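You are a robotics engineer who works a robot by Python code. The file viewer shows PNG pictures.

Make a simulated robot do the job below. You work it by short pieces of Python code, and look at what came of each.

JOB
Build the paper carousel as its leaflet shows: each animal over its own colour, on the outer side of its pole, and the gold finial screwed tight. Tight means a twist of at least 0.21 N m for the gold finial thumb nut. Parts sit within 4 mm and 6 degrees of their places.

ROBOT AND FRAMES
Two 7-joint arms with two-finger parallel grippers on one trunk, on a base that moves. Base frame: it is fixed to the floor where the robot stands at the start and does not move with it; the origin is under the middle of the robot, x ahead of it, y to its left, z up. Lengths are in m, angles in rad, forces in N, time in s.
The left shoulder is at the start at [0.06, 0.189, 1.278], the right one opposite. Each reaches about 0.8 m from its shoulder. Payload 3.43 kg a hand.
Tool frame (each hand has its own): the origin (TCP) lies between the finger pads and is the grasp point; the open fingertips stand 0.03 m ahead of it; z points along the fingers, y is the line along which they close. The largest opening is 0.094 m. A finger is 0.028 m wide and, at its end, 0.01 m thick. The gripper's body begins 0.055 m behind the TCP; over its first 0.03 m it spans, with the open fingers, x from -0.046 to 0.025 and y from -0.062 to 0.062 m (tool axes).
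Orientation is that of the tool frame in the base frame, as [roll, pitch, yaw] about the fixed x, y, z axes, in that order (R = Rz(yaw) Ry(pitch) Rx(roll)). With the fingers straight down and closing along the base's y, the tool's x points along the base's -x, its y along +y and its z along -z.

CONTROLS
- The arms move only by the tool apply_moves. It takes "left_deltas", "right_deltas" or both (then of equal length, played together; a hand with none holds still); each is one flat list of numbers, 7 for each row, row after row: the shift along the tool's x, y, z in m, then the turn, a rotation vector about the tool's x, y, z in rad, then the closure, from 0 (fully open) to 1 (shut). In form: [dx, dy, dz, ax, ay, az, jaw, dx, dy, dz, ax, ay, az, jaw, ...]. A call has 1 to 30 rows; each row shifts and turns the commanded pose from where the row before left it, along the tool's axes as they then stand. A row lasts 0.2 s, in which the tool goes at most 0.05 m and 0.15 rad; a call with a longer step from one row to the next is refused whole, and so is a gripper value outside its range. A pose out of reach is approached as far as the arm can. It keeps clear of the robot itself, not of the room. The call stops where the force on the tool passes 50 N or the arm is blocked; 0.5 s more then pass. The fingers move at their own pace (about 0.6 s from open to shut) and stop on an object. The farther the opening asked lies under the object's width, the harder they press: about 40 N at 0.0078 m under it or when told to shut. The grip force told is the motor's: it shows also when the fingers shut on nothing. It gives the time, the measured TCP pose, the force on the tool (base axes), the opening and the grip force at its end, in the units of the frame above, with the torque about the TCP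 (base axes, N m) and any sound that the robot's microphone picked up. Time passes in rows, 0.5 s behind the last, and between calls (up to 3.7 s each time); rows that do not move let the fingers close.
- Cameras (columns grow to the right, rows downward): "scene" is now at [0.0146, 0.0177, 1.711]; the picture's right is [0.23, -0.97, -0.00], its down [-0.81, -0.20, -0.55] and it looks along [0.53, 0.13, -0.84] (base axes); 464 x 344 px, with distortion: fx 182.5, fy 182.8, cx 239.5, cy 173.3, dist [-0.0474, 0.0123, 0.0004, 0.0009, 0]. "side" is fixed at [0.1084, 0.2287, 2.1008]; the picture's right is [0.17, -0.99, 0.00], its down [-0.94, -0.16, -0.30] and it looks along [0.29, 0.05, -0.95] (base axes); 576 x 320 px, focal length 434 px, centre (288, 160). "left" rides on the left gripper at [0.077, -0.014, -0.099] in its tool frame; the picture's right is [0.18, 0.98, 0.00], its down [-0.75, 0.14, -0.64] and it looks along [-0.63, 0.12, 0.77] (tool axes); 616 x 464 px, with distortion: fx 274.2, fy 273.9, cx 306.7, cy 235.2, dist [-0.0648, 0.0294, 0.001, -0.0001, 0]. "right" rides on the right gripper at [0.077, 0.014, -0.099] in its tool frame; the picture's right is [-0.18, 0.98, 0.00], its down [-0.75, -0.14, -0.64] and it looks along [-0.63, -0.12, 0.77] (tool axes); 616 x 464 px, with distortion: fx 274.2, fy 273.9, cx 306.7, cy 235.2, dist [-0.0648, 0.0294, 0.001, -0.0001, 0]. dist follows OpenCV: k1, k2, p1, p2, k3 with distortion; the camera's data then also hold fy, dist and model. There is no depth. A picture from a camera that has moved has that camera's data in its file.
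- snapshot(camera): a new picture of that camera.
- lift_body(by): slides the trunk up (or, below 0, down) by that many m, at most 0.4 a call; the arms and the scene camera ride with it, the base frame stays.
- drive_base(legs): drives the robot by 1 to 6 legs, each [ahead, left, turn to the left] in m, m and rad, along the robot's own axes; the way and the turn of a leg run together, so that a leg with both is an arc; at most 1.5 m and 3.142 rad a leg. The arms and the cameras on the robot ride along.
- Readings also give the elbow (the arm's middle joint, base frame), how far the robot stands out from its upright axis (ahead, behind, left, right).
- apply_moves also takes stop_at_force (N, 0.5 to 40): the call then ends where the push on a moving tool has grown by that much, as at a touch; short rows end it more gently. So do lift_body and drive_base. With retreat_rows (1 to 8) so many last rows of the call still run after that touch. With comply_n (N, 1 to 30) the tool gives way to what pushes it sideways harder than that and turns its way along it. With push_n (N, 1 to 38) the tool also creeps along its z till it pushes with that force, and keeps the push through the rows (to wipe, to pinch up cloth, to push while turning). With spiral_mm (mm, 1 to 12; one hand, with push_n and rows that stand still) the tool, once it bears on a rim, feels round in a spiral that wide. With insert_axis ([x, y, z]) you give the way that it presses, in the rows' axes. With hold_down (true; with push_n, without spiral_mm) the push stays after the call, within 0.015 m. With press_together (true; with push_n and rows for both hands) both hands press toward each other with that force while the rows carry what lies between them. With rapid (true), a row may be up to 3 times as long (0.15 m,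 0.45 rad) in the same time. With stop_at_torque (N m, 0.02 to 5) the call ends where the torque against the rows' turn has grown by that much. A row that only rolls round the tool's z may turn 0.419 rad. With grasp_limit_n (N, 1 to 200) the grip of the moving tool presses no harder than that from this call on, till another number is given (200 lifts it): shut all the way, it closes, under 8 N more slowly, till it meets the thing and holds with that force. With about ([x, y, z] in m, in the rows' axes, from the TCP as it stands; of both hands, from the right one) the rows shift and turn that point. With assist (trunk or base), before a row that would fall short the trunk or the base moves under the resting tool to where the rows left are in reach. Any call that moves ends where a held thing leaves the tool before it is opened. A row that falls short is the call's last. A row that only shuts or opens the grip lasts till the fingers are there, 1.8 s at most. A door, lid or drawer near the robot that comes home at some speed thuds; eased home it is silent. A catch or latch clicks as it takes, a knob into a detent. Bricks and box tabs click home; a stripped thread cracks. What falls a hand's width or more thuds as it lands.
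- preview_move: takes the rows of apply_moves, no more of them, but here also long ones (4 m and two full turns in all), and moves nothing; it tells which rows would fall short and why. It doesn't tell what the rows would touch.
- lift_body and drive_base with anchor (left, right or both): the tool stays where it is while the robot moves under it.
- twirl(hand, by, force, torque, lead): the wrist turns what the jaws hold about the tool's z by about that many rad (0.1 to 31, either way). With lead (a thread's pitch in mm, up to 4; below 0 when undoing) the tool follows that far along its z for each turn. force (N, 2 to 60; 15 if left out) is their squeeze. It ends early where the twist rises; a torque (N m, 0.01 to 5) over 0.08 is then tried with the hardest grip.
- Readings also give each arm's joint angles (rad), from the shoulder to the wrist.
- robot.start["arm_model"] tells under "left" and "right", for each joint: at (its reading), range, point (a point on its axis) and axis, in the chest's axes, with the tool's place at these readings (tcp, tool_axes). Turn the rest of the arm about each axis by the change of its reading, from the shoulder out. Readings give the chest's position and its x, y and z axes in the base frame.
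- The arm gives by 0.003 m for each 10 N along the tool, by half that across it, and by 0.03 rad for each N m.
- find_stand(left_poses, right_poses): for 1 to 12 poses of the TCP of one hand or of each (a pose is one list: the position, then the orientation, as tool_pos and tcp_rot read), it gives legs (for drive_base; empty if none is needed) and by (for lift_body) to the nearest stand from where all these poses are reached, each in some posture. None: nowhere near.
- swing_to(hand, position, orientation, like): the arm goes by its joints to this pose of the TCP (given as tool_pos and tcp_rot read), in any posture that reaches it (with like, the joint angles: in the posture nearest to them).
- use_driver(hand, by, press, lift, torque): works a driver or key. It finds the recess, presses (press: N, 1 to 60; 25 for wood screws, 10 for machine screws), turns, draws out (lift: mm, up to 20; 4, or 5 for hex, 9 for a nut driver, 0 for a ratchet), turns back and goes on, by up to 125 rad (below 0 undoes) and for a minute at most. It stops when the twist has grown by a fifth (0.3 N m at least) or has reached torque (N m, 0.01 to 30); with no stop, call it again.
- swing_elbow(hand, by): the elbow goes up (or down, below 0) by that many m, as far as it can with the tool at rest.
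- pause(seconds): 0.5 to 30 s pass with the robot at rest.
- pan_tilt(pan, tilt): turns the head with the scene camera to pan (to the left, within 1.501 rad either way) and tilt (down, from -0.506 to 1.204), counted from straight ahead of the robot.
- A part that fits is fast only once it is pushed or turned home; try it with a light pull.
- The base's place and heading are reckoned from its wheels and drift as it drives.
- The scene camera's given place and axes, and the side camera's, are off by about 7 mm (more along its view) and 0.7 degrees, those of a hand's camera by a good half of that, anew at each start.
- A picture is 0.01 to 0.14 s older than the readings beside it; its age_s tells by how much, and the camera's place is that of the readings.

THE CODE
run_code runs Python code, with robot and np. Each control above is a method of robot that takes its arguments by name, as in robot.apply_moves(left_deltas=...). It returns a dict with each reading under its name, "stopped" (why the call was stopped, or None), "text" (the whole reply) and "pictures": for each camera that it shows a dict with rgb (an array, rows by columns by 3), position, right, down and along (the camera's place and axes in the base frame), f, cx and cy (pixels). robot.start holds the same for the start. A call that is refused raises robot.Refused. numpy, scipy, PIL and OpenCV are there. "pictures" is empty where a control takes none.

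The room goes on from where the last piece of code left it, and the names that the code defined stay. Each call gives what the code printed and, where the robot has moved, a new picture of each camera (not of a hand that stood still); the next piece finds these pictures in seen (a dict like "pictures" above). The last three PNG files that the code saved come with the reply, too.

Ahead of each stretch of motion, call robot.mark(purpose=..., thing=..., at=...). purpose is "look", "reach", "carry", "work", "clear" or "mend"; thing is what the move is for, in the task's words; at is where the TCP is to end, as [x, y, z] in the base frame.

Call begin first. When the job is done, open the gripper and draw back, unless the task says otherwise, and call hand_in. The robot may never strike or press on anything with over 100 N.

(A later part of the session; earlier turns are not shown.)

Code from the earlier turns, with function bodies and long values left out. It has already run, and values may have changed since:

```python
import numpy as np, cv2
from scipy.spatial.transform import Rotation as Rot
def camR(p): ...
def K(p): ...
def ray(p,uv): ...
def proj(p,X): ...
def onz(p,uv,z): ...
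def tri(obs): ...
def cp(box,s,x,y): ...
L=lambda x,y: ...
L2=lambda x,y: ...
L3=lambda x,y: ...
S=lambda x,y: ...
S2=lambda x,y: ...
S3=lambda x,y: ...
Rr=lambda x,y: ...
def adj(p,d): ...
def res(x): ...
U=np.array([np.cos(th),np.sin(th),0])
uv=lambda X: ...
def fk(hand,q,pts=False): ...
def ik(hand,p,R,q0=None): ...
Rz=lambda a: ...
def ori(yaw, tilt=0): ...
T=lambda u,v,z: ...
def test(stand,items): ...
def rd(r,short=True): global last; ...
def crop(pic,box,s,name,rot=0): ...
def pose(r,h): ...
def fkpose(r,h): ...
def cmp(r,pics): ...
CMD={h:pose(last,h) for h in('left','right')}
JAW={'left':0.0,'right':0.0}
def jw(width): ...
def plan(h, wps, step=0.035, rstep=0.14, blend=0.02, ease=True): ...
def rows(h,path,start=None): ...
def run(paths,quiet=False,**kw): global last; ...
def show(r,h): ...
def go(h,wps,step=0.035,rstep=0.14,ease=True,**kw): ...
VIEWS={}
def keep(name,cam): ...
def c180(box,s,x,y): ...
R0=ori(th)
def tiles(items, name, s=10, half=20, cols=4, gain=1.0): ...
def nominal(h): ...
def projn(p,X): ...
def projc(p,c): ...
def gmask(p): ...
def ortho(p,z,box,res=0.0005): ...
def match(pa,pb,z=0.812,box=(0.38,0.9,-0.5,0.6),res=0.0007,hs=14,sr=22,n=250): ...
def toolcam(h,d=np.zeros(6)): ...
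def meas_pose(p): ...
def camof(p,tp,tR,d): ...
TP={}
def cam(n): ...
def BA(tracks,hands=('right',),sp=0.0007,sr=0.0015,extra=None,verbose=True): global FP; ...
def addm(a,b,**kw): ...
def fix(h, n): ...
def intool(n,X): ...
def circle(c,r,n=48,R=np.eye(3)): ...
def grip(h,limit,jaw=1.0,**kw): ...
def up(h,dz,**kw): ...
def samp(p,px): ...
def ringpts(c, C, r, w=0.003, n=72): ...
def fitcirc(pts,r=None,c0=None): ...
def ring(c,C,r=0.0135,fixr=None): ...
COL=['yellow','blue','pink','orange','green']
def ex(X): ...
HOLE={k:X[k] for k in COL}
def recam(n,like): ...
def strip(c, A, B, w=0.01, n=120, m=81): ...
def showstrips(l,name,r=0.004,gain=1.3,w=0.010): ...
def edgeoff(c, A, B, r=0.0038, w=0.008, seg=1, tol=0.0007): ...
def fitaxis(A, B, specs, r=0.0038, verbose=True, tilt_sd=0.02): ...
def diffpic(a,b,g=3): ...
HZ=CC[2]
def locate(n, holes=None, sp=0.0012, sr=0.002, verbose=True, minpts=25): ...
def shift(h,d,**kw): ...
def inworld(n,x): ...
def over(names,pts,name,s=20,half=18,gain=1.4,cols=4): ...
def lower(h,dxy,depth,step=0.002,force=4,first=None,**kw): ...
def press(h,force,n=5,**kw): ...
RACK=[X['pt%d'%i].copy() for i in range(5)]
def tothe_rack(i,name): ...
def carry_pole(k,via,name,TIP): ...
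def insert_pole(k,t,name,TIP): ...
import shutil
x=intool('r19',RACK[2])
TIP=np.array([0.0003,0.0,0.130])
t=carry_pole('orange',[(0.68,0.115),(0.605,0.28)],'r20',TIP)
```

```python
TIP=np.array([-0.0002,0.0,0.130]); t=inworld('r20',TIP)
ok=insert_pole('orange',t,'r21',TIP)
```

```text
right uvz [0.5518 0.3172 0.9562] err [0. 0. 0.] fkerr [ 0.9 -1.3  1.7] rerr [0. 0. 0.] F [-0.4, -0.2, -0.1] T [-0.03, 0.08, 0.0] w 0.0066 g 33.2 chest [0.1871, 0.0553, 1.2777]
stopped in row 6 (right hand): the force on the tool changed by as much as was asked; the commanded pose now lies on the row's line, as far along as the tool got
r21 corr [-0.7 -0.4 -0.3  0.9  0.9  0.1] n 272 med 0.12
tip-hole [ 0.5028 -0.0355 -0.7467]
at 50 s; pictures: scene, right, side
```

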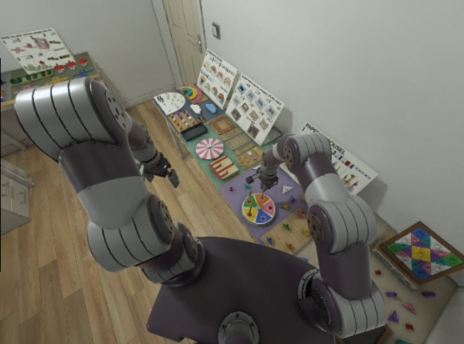

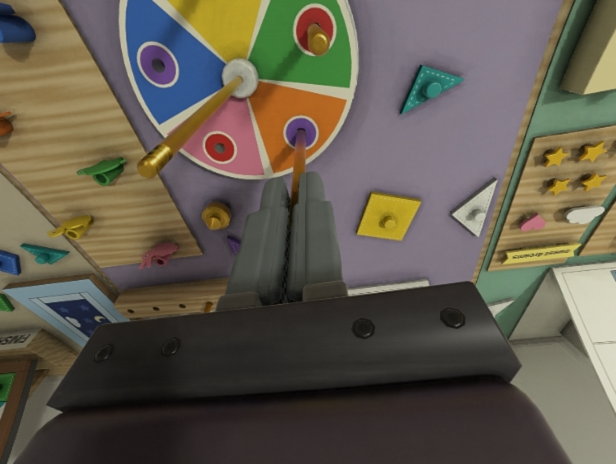

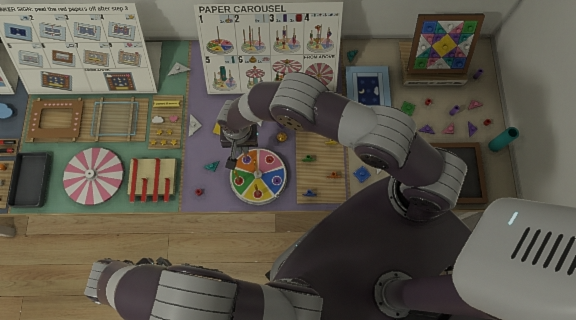

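```python
t=inworld('r21',TIP); keep('lr21','left');locate('lr21')
c=cam('r21')
for k in COL:
    C,r_,m=ring(c,HOLE[k]); 
    if C is not None: print(k,np.round(uv(C-HOLE[k])*1e3,2),r_,m)
tiles([(c,projn(c,t)[0],[projn(c,circle(t,0.0036)),projn(c,circle(HOLE['orange'],0.0047))]),(c,projn(c,t)[0]),(cam('r20'),projn(c,t)[0]),(cam('lr21'),projn(cam('lr21'),t)[0])],'a.png',s=26,half=12,gain=1.8,cols=2)
```

```text
lr21 corr [ 0.4  0.  -0.6 -1.3  1.1  2.3] n 237 med 0.16
blue [ 0.02 -0.01  0.  ] 0.01342031255781696 72
pink [-0.04 -0.02  0.  ] 0.013680831354078805 72
orange [-0.12  0.01  0.  ] 0.013236633002589026 64
green [-0.04  0.02  0.  ] 0.013496916031049553 60
at 50 s; pictures: a.png
```

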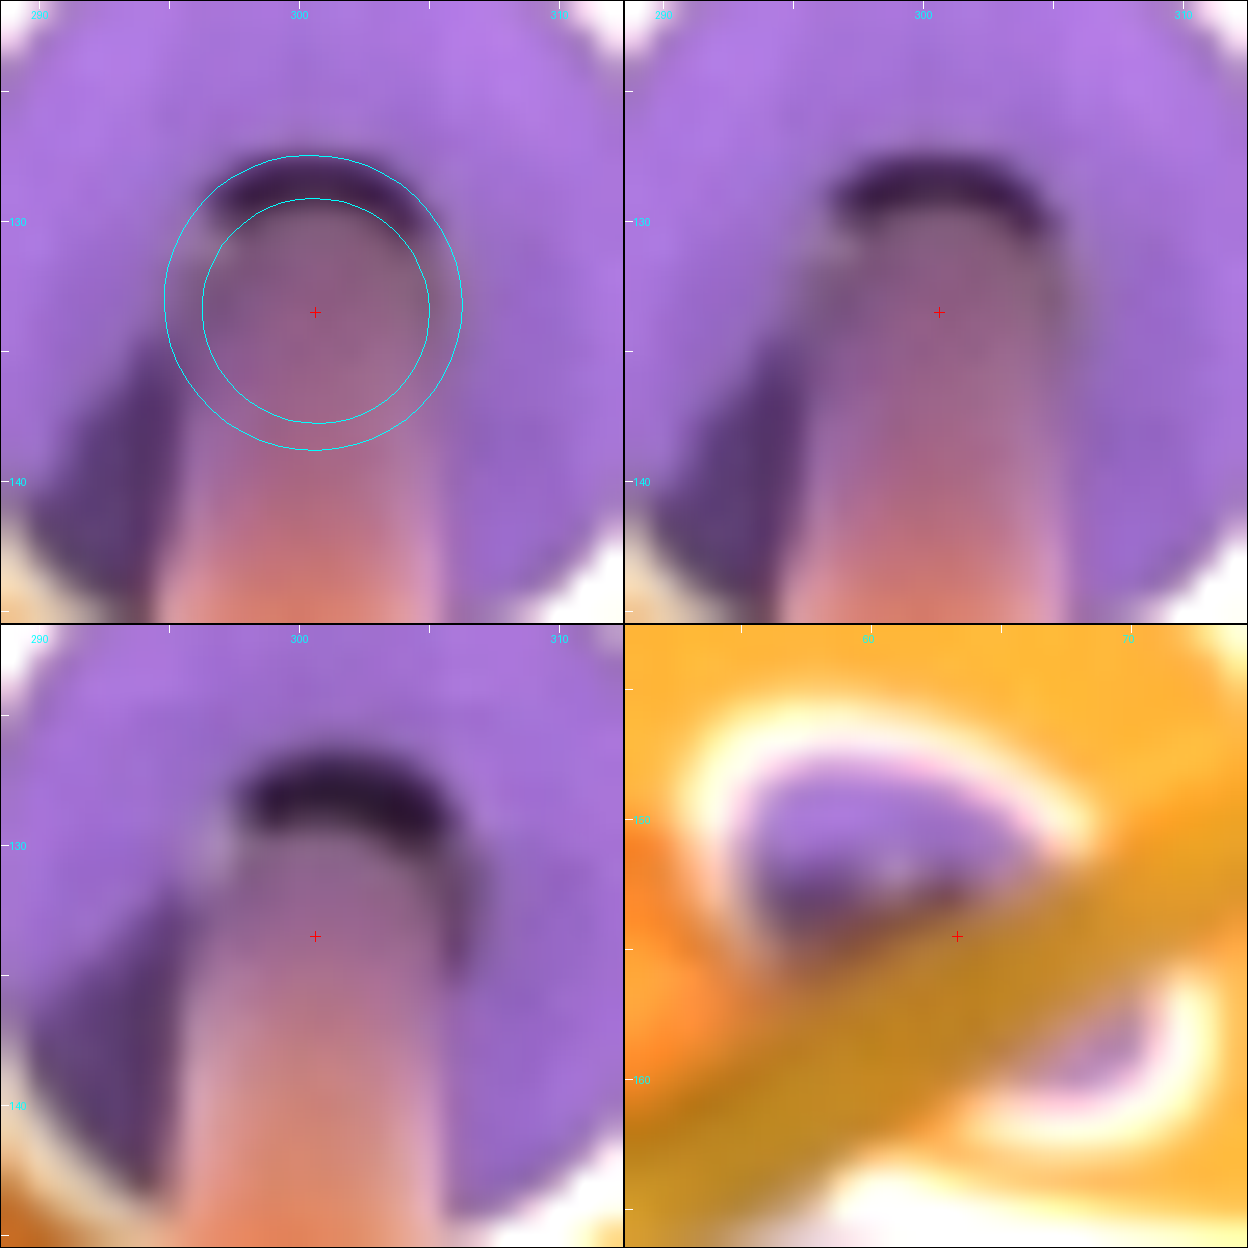

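```python
def lower(h,dxy,depth,step=0.002,force=4,pre=0.0,**kw):
    p,R=CMD[h]; p1=p+np.array([dxy[0],dxy[1],0]); n=int(np.ceil(depth/step))
    path=[(p1+[0,0,-depth*(i+1)/n],R,JAW[h]) for i in range(n)]
    if pre: path=[(p1+[0,0,pre],R,JAW[h])]+path
    return run({h:path},stop_at_force=force,**kw)
def insert_pole(k,t,name,TIP,pre=0.0):
    robot.mark(purpose='carry',thing='pole',at=(CMD['right'][0]+[0,0,HZ-0.015-t[2]]).tolist())
    lower('right',(HOLE[k]-t)[:2],t[2]-HZ+0.016+0.003,step=0.002,force=2.5,quiet=True,pre=pre); show(last,'right'); print(last['stopped'])
    keep(name,'right');locate(name); e=uv(inworld(name,TIP)-HOLE[k])*1e3; print('tip-hole',e)
    CMD['right']=(TP[name][0].copy(),R0)
    if e[2]<-14:
        robot.mark(purpose='clear',thing='pole',at=(CMD['right'][0]+[0,0,0.07]).tolist())
        grip('right',25,jw(0.024),quiet=True); keep(name+'o','right');locate(name+'o')
        c=cam(name+'o'); top=HOLE[k]+[0,0,0.109]
        tiles([(c,projn(c,top)[0],[projn(c,circle(top,0.0033))]),(c,projn(c,HOLE[k])[0],[projn(c,circle(HOLE[k],0.0047))])],'b.png',s=16,half=16,gain=1.5)
        return True
    c=cam(name); tiles([(c,projn(c,HOLE[k])[0],[projn(c,circle(inworld(name,TIP),0.0036)),projn(c,circle(HOLE[k],0.0047))]),(c,projn(c,HOLE[k])[0])],'b.png',s=26,half=12,gain=1.8)
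    return False
TIP=np.array([-0.0005,0.0,0.130]); t=inworld('r21',TIP)
ok=insert_pole('orange',t,'r22',TIP,pre=0.0007)
```

```text
right uvz [0.5517 0.3176 0.942 ] err [0. 0. 0.] fkerr [-0.  -1.8  1.7] rerr [0. 0. 0.] F [-0.9, -0.6, 0.0] T [0.01, -0.01, 0.0] w 0.0066 g 32.3 chest [0.1872, 0.0555, 1.2777]
stopped in row 11 (right hand): the force on the tool changed by as much as was asked; the commanded pose now lies on the row's line, as far along as the tool got
r22 corr [-0.5 -0.4 -0.1  0.6  1.2  0.3] n 264 med 0.11
tip-hole [  0.0606   0.4904 -15.0552]
r22o corr [-0.6 -0.7 -0.1  0.5  1.1  0.3] n 263 med 0.11
at 53 s; pictures: scene, right, side, b.png
```

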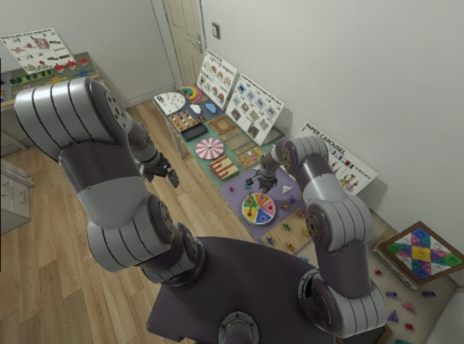

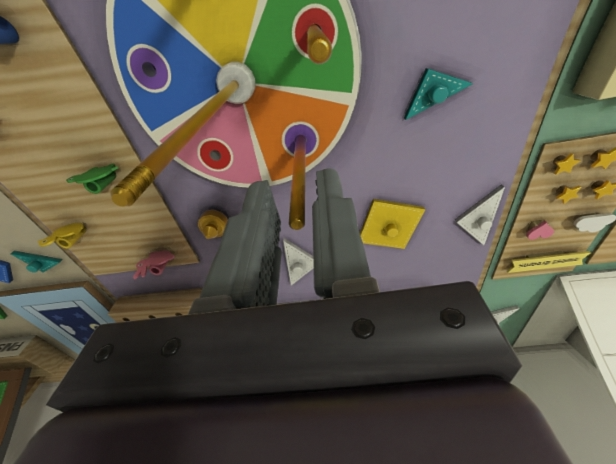

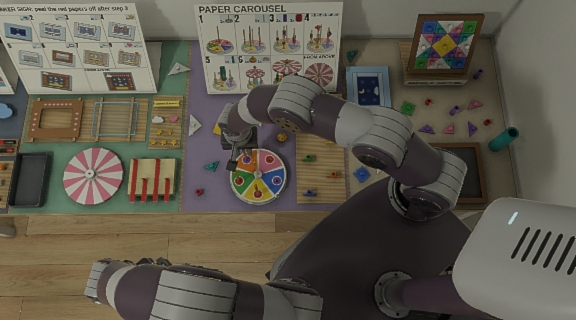

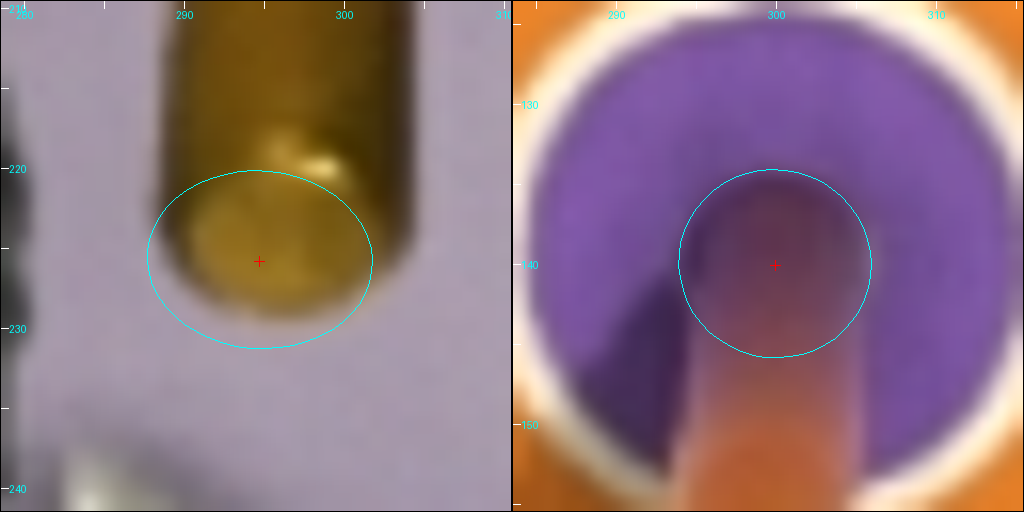

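```python
tothe_rack(3,'r23'); shutil.copy('a.png','b.png')
x=intool('r23',RACK[3]); assert abs(x[1])<0.003 and abs(x[0])<0.005
TIP=np.array([-0.0003,0.0,0.130])
t=carry_pole('blue',[(0.68,0.15),(0.54,0.195)],'r24',TIP)
```

```text
right uvz [0.7511 0.1484 0.9367] err [ 2.9  0.2 -0.2] fkerr [ 0.4 -0.4 -0.2] rerr [ 0.001 -0.002 -0.001] F [-0.1, 0.1, 0.3] T [0.01, 0.0, 0.05] w 0.0234 g 0.1 chest [0.1873, 0.0567, 1.277]
["right joints allow a turn about the tool's z of: [2.443, -3.491]"]
top in tool [0.0016 0.0004 0.0048]
width 0.0064
right uvz [0.4826 0.2252 0.9652] err [ 1.1 -0.6  0.5] fkerr [ 0.8 -0.4  0.8] rerr [-0.003 -0.002 -0.002] F [-0.5, 0.8, 0.0] T [-0.01, 0.01, 0.02] w 0.0064 g 32.6 chest [0.1866, 0.0562, 1.2778]
["right joints allow a turn about the tool's z of: [1.745, -4.189]"]
r24 corr [-0.5 -1.  -0.8 -0.9  0.3  0.1] n 301 med 0.09
lr24 corr [ 0.1 -0.5 -0.6 -2.2  1.7  1.6] n 236 med 0.16
tip-hole [ 0.2064 -1.6651  6.6566]
at 61 s; pictures: scene, right, side, b.png, a.png
```

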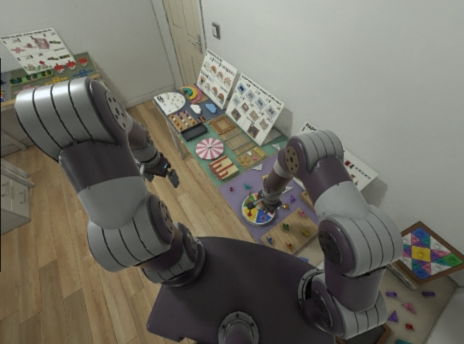

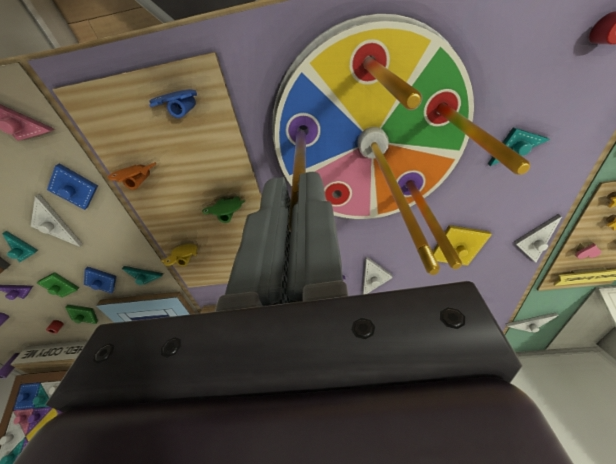

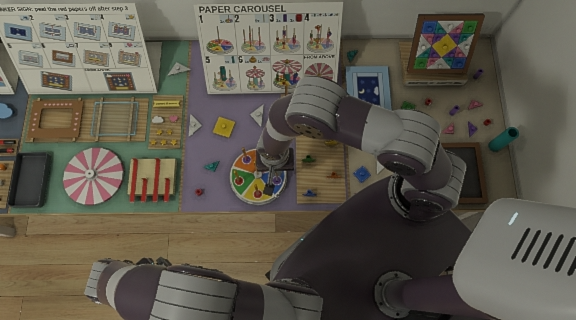

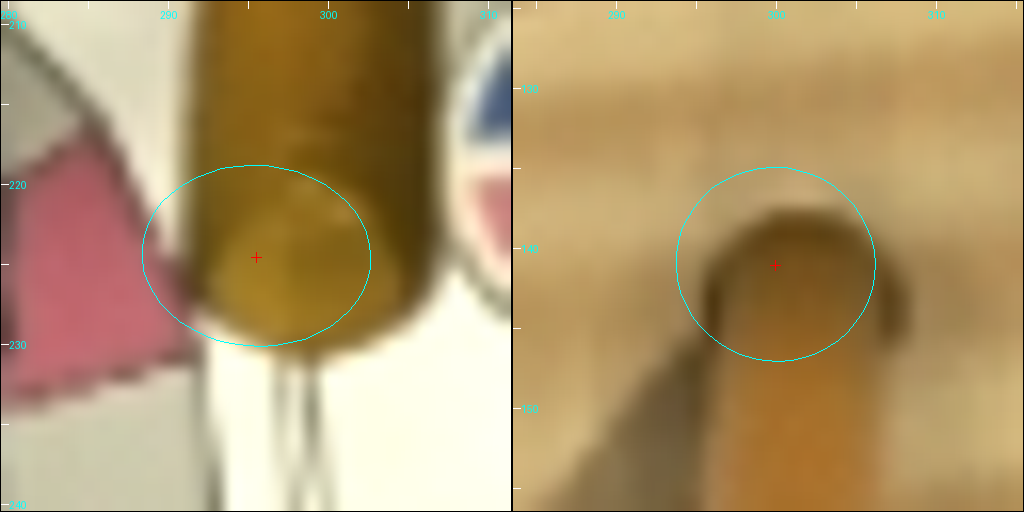

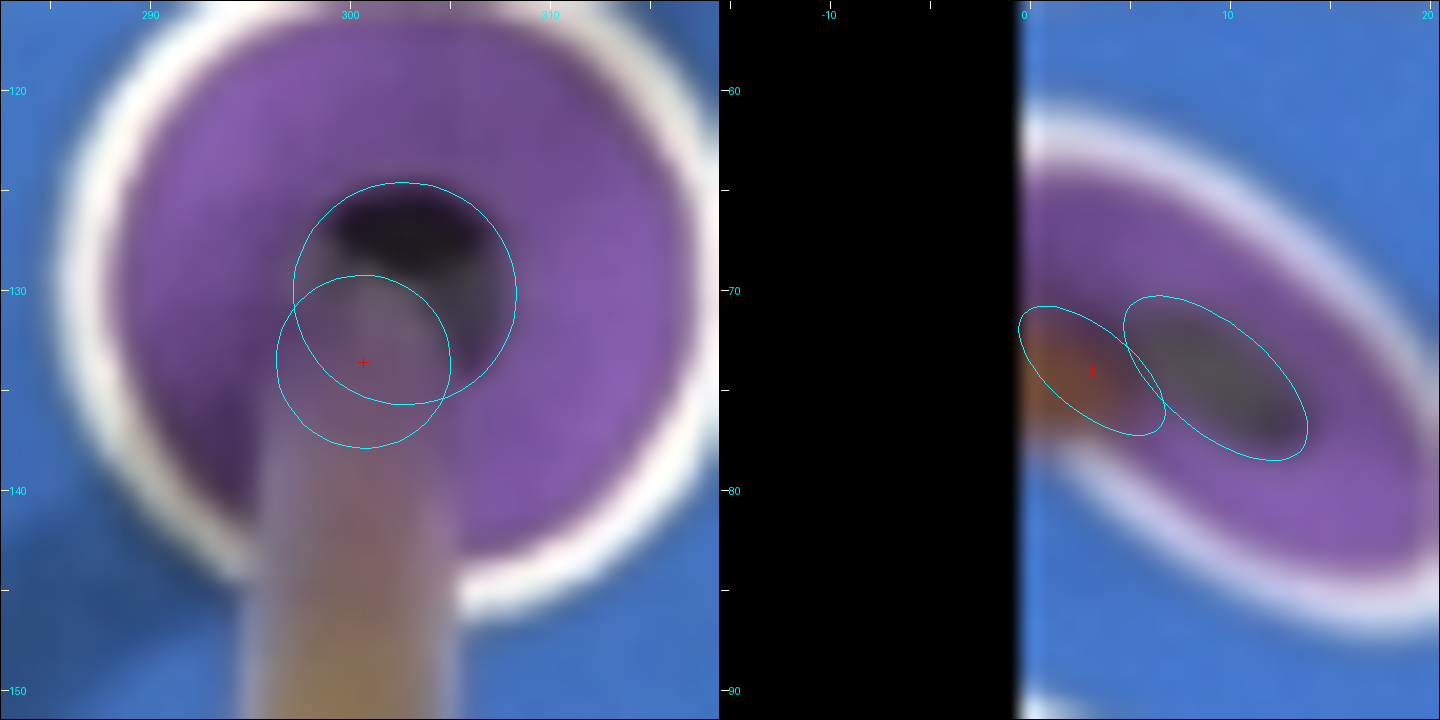

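```python
TIP=np.array([-0.0001,0.0,0.1292]); t=inworld('r24',TIP)
ok=insert_pole('blue',t,'r25',TIP)
```

```text
right uvz [0.4827 0.228  0.9556] err [0. 0. 0.] fkerr [-0.8 -0.1  0.8] rerr [0. 0. 0.] F [-0.1, -0.1, 0.7] T [-0.04, 0.02, 0.0] w 0.0064 g 32.4 chest [0.1861, 0.0561, 1.2778]
stopped in row 7 (right hand): the force on the tool changed by as much as was asked; the commanded pose now lies on the row's line, as far along as the tool got
r25 corr [-0.6 -1.1 -0.4 -0.4  0.5 -1.6] n 297 med 0.08
tip-hole [ 0.0058  0.8192 -1.9224]
at 62 s; pictures: scene, right, side, b.png
```

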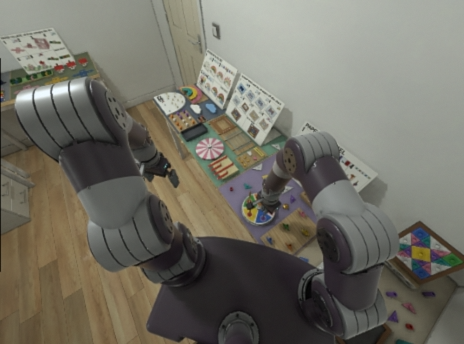

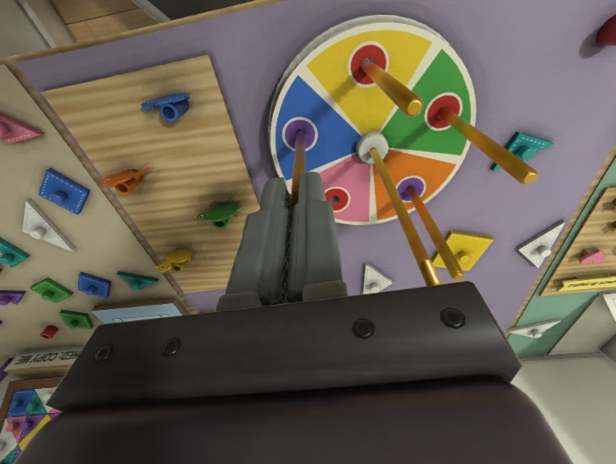

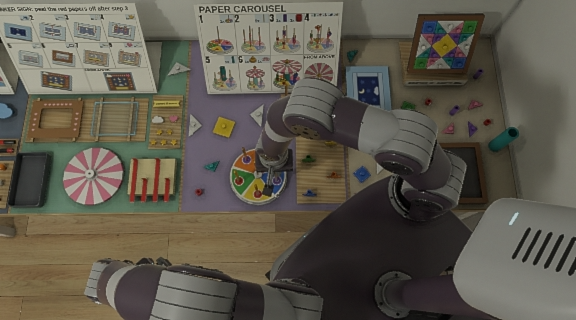

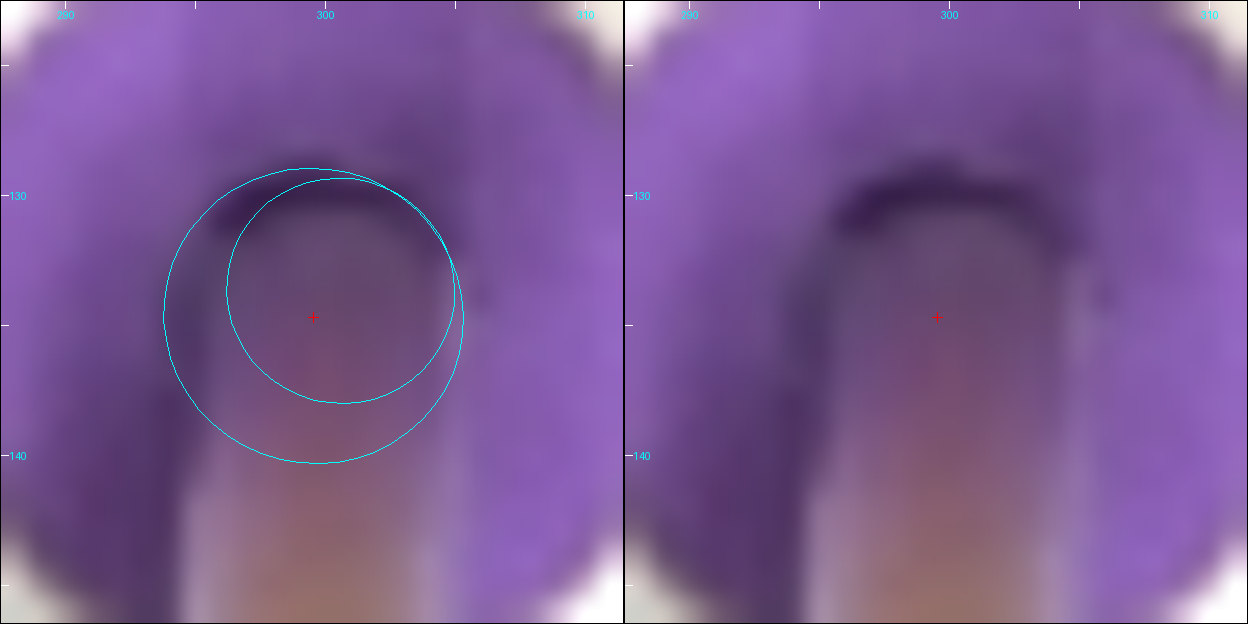

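```python
TIP=np.array([-0.0005,-0.0002,0.1285]); t=inworld('r25',TIP); print(uv(t-HOLE['blue'])*1e3)
ok=insert_pole('blue',t,'r26',TIP,pre=0.0007)
```

```text
[ 0.4065  0.6213 -1.2222]
right uvz [0.4833 0.2279 0.9399] err [0. 0. 0.] fkerr [-1.  -1.   1.8] rerr [0. 0. 0.] F [0.2, -1.1, -0.6] T [-0.13, 0.03, 0.0] w 0.0064 g 32.6 chest [0.1861, 0.0561, 1.2777]
stopped in row 10 (right hand): the force on the tool changed by as much as was asked; the commanded pose now lies on the row's line, as far along as the tool got
r26 corr [-1.  -0.9  0.5  0.1 -0.2 -1.2] n 285 med 0.08
tip-hole [  1.0064   0.4789 -15.4804]
r26o corr [-1.1 -0.6  0.4  1.  -0.7 -0.4] n 239 med 0.07
at 66 s; pictures: scene, right, side, b.png
```

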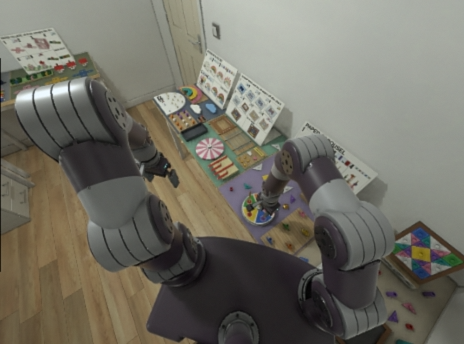

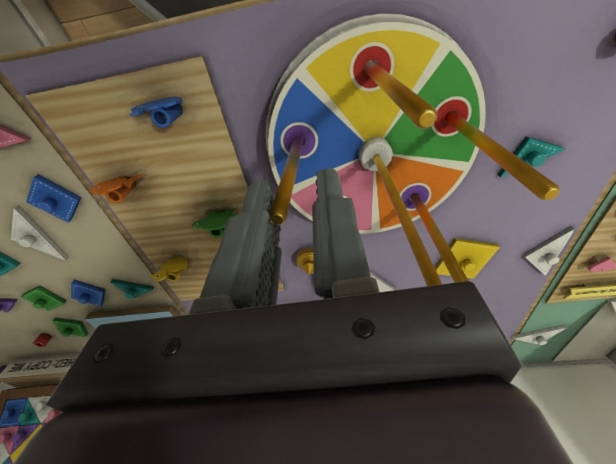

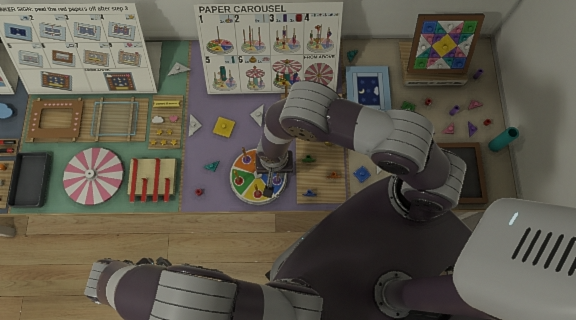

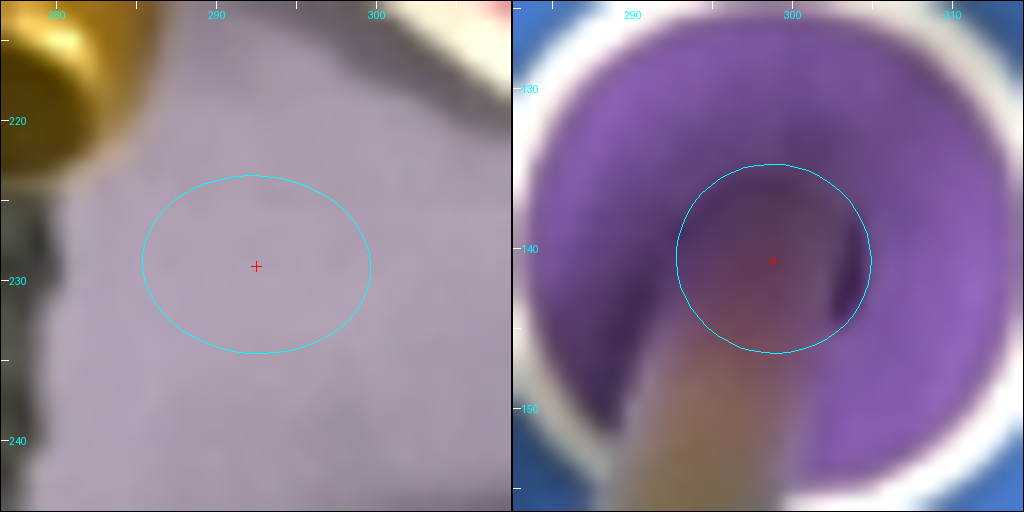

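```python
c=cam('r26o'); top=onz(c,(278.2,219.2),HZ+0.109); print('lean',uv(top-HOLE['blue'])*1e3)
robot.mark(purpose='mend',thing='pole',at=(np.r_[HOLE['blue'][:2],0.94]).tolist())
d=HOLE['blue']-TP['r26o'][0]; d[2]=0; print(uv(d)*1e3)
r=run({'right':[(CMD['right'][0]+d,R0,1.0)]*3},grasp_limit_n=3)
keep('r27','right');locate('r27'); c=cam('r27'); print(uv(TP['r27'][0]-HOLE['blue'])*1e3)
top=HOLE['blue']+[0,0,0.109]
tiles([(c,(297,180),[projn(c,circle(top,0.0033)),projn(c,circle(HOLE['blue'],0.0047))])],'a.png',s=8,half=60,gain=1.6)
```

```text
lean [ -6.8111  -5.0477 108.9997]
[-0.1107 -1.3662  0.    ]
right uvz [0.4851 0.2271 0.9411] err [2.9 2.  0.4] fkerr [-0.1  0.4  1.3] rerr [-0.001  0.002  0.   ] F [0.5, 0.7, -0.1] T [-0.01, 0.01, -0.02] w 0.0069 g 8.3 chest [0.1862, 0.0563, 1.2778]
["right joints allow a turn about the tool's z of: [1.745, -4.189]"]
r27 corr [-0.4 -1.3 -0.7  1.5  0.9 -1.7] n 282 med 0.08
[  0.5636  -0.2927 112.6668]
at 68 s; pictures: scene, right, side, a.png
```

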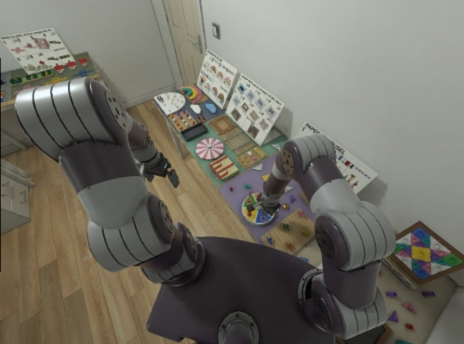

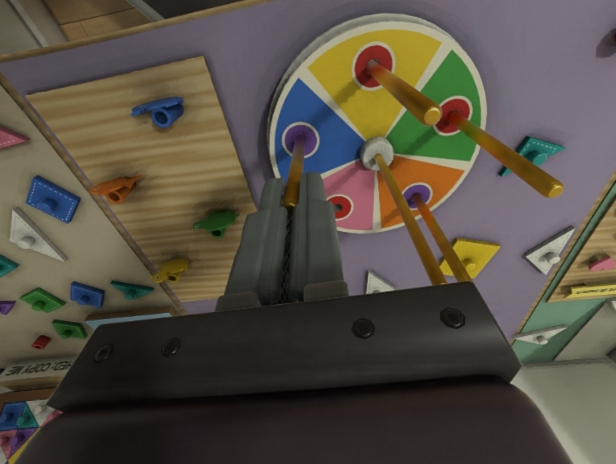

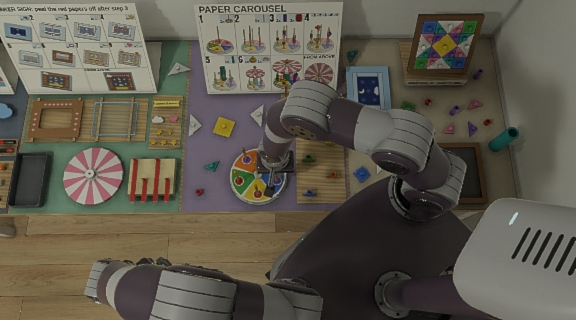

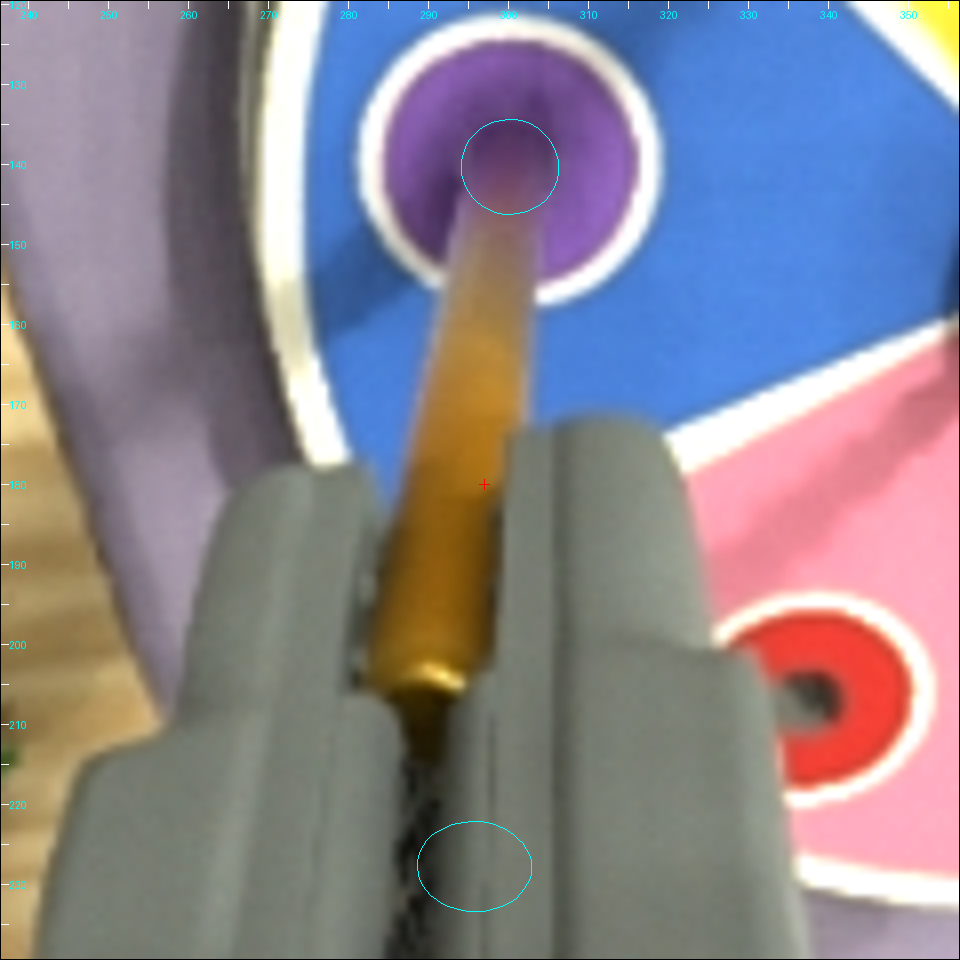

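```python
top=onz(c,(289.0,210.3),HZ+0.109); print('lean',uv(top-HOLE['blue'])*1e3,intool('r27',top))
piv=HOLE['blue']-[0,0,0.008]; ax=(top-piv)/np.linalg.norm(top-piv)
w=np.cross(ax,[0,0,1]); print(np.degrees(np.linalg.norm(w)),uv(w))
CMD['right']=(TP['r27'][0].copy(),R0); p,R=CMD['right']; path=[]
for f in (0.2,0.45,0.7,0.9,1,1):
    Q_=Rot.from_rotvec(w*f).as_matrix(); path.append((piv+Q_@(p-piv),Q_@R,1.0))
r=run({'right':path})
keep('r28','right');locate('r28'); c=cam('r28'); tin=intool('r27',top); print('top',uv(inworld('r28',tin)-HOLE['blue'])*1e3)
tiles([(c,(297,180),[projn(c,circle(HOLE['blue']+[0,0,0.109],0.0033)),projn(c,circle(HOLE['blue'],0.0047))])],'a.png',s=8,half=60,gain=1.6)
```

```text
lean [-10.1797  -0.786  108.9997] [ 0.0107 -0.0005  0.0037]
4.981008778867709 [-0.0067  0.0867  0.    ]
right uvz [0.4931 0.2271 0.9404] err [0.2 0.6 0.6] fkerr [-0.6 -0.7  1.3] rerr [-0.001  0.    -0.001] F [0.4, 0.0, 0.4] T [0.0, 0.0, 0.02] w 0.0075 g 4.7 chest [0.1861, 0.0562, 1.2778]
["right joints allow a turn about the tool's z of: [2.269, -3.84]"]
r28 corr [-0.5 -0.9 -0.7 -1.1 -0.7  1. ] n 273 med 0.07
top [ -1.0047  -0.4609 109.5151]
at 69 s; pictures: scene, right, side, a.png
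```

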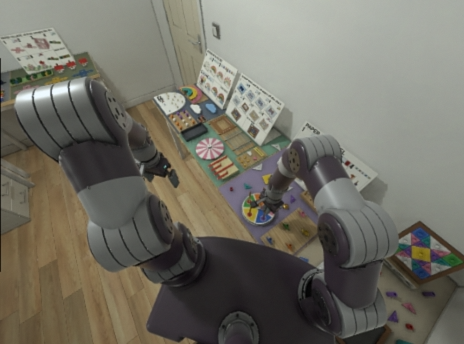

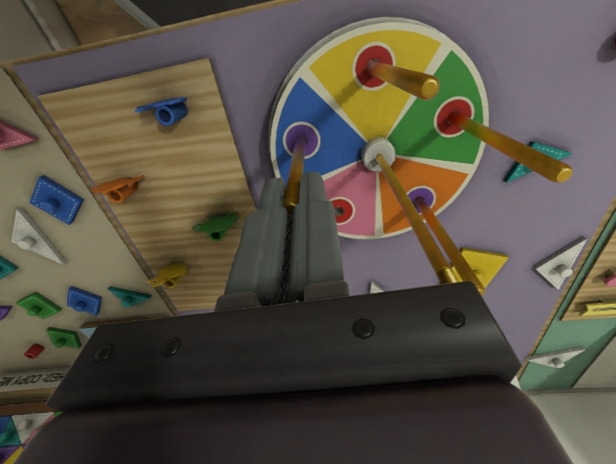

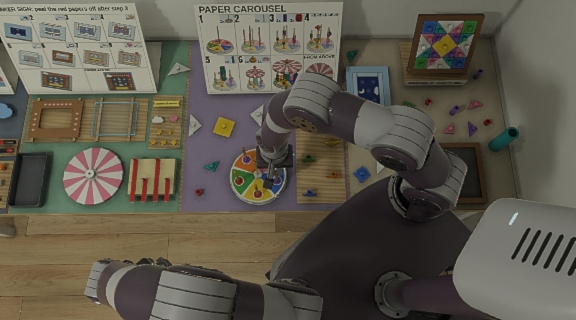

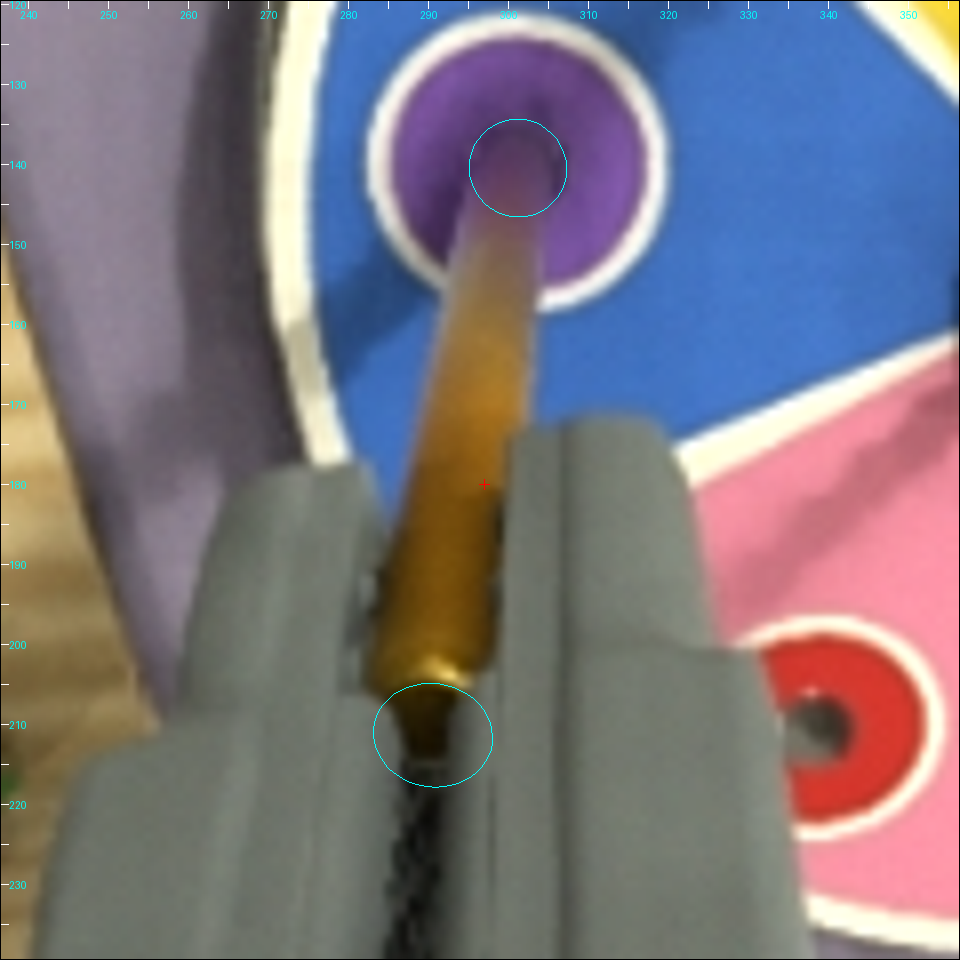

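```python
p,R=CMD['right']
robot.mark(purpose='clear',thing='pole',at=(p+[0,0,0.07]).tolist())
r=run({'right':[(p+0.0008*U,R,jw(0.0125))]*2+[(p+0.0008*U,R,jw(0.017))]})
keep('r29','right');locate('r29'); c=cam('r29')
tiles([(c,(297,180),[projn(c,circle(HOLE['blue']+[0,0,0.109],0.0033)),projn(c,circle(HOLE['blue'],0.0047))])],'a.png',s=8,half=60,gain=1.6)
```

```text
right uvz [0.4944 0.2266 0.94  ] err [0.7 0.2 0.2] fkerr [-0.6 -1.2  1.3] rerr [ 0.003 -0.003 -0.002] F [0.8, 0.7, -0.6] T [0.02, -0.02, -0.02] w 0.0177 g 0.0 chest [0.1861, 0.0561, 1.2778]
["right joints allow a turn about the tool's z of: [2.269, -3.84]"]
r29 corr [-1.  -1.  -0.4 -0.2  0.2 -0.9] n 258 med 0.07
at 70 s; pictures: scene, right, side, a.png
```

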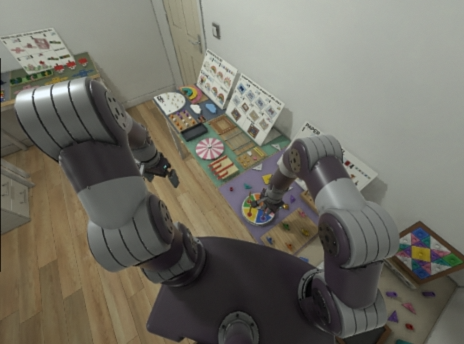

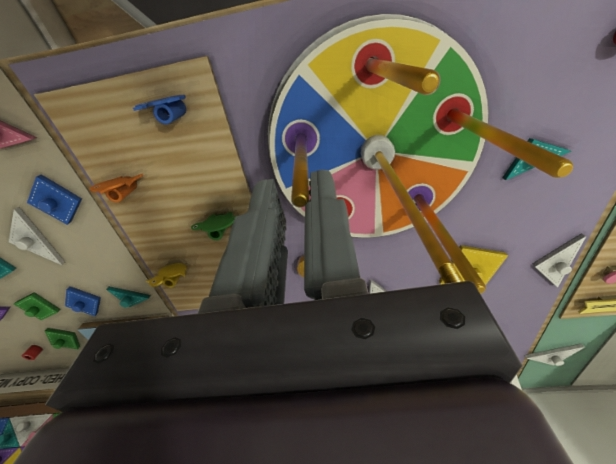

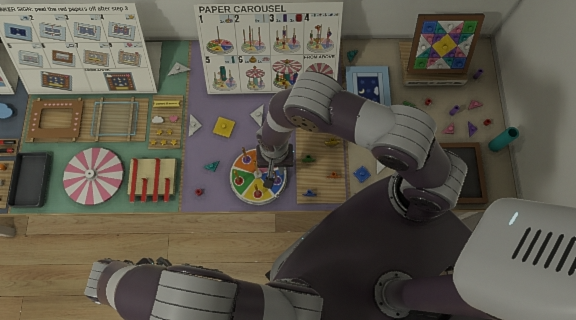

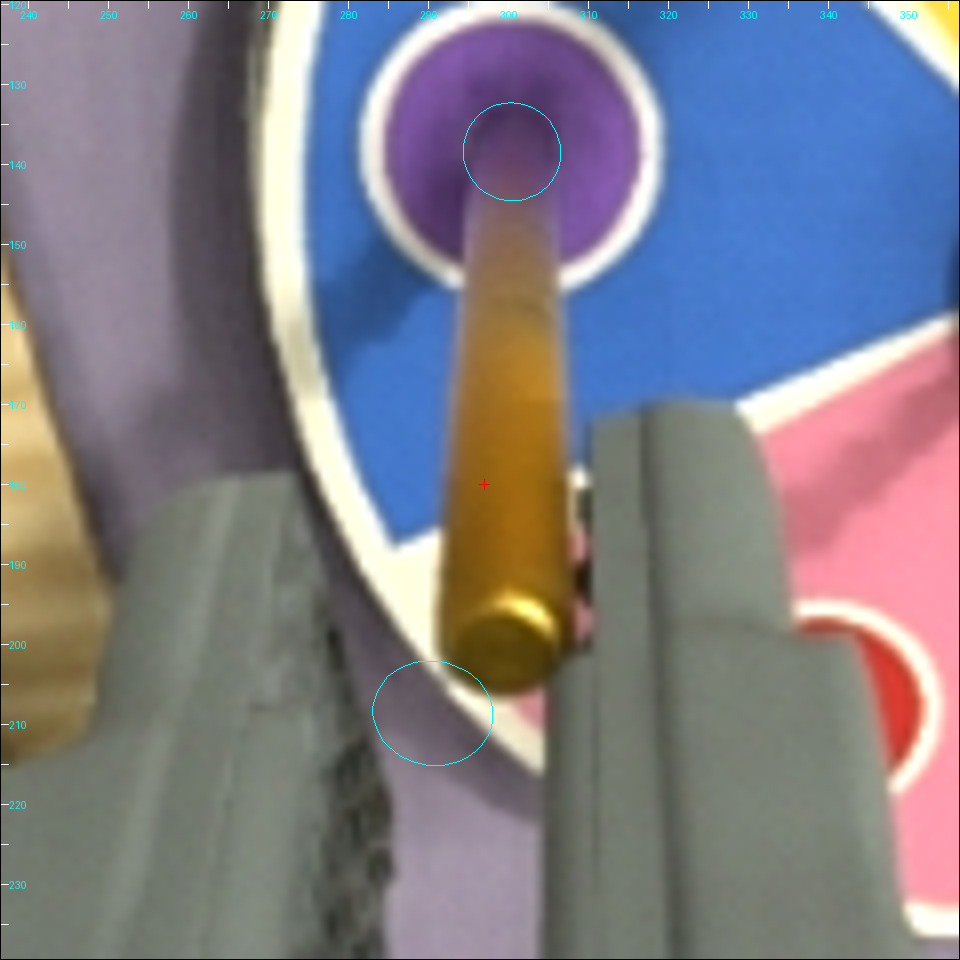

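```python
its=[]
for i in range(3):
    keep('tmp%d'%i,'right'); TP['tmp%d'%i]=TP['r29']; c=cam('tmp%d'%i); its.append((c,(297,190),[projn(c,circle(HOLE['blue']+[0,0,0.109],0.0033))]))
c=dict(cam('r29')); c['rgb']=seen['right']['rgb']; its.append((c,(297,190)))
tiles(its,'a.png',s=6,half=30,gain=1.6)
```

```text
at 70 s; pictures: a.png
```

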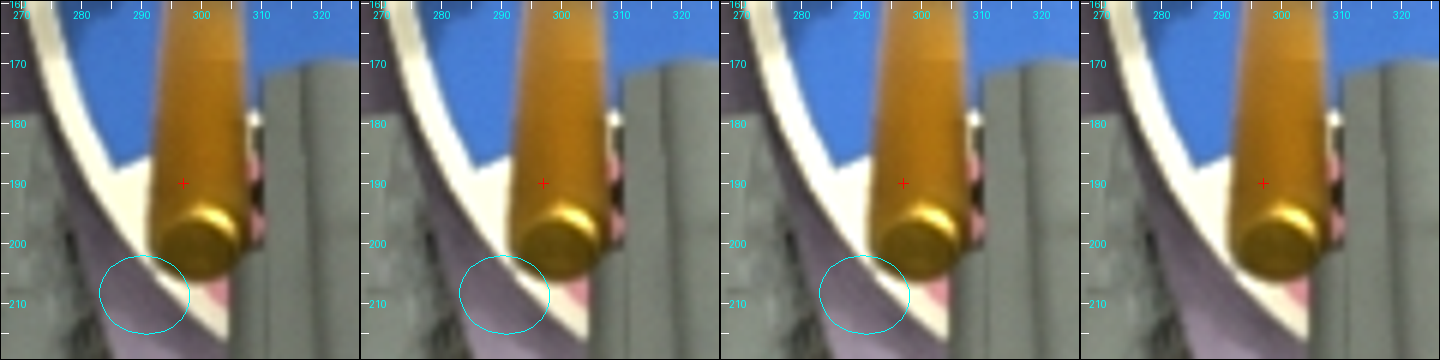

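```python
last=robot.pause(seconds=1.0); keep('r30','right'); locate('r30'); c=cam('r30'); keep('l30','left');locate('l30')
tiles([(c,(297,170),[projn(c,circle(HOLE['blue']+[0,0,0.109],0.0033))])],'a.png',s=9,half=50,gain=1.8)
print(last['t'])
```

```text
r30 corr [-1.  -1.1 -0.4 -0.8  0.4 -0.3] n 259 med 0.07
l30 corr [ 0.7  0.6 -0.5 -0.7  1.   2.1] n 243 med 0.16
71.4
at 71 s; pictures: scene, side, a.png
```

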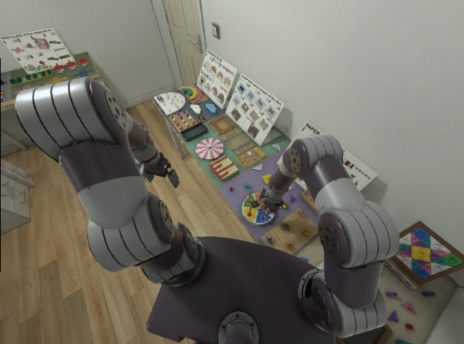

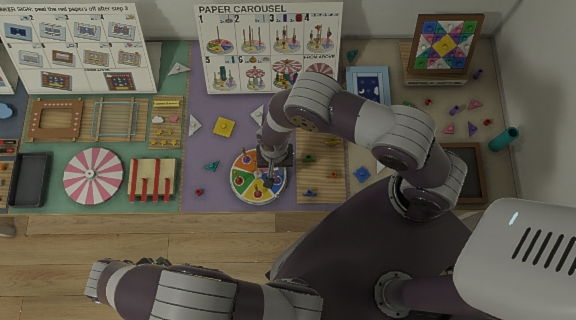

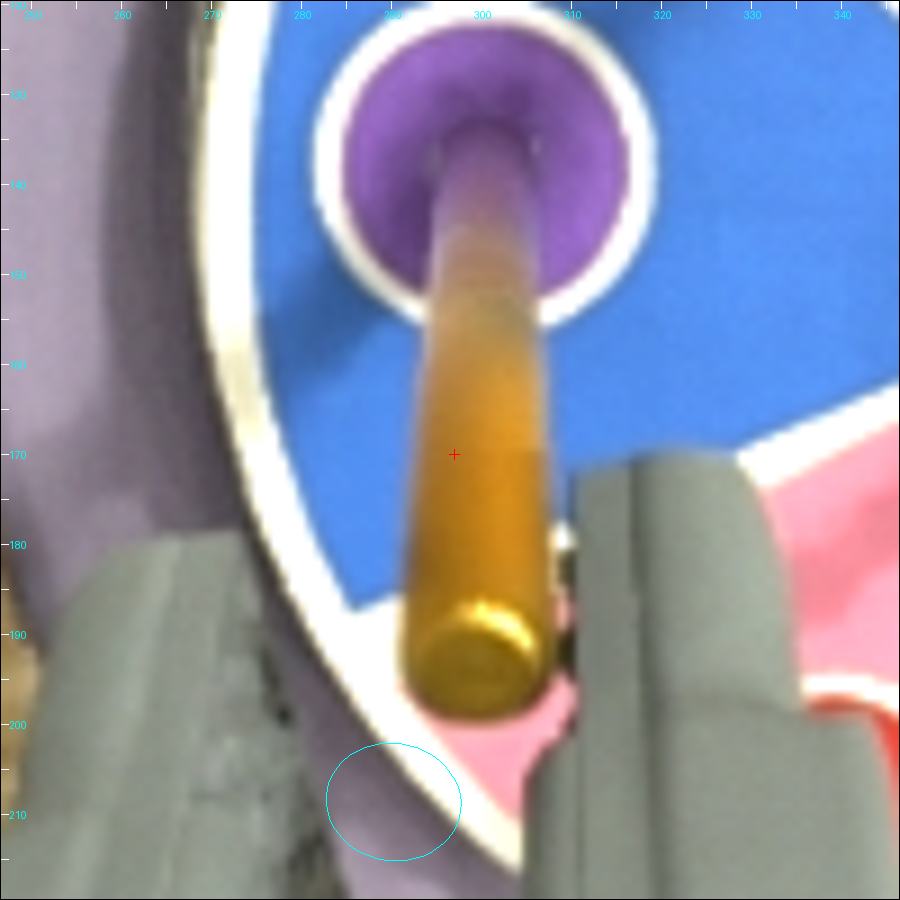

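```python
PT=0.109
def tops(n,ks,name,s=12,half=16,gain=1.5):
    c=cam(n); tiles([(c,projn(c,HOLE[k]+[0,0,PT])[0],[projn(c,circle(HOLE[k]+[0,0,PT],0.0033))]) for k in ks],name,s=s,half=half,gain=gain)
its=[]
for n,k in [('r24','green'),('r24','yellow'),('r24','orange'),('r20','green'),('r30','green'),('r30','yellow'),('l30','green'),('l30','orange')]:
    c=cam(n); its.append((c,projn(c,HOLE[k]+[0,0,PT])[0],[projn(c,circle(HOLE[k]+[0,0,PT],0.0033))]))
tiles(its,'a.png',s=12,half=16,gain=1.4)
crop(VIEWS['l30'],(0,30,160,230),6,'b.png')
```

```text
at 71 s; pictures: a.png, b.png
```

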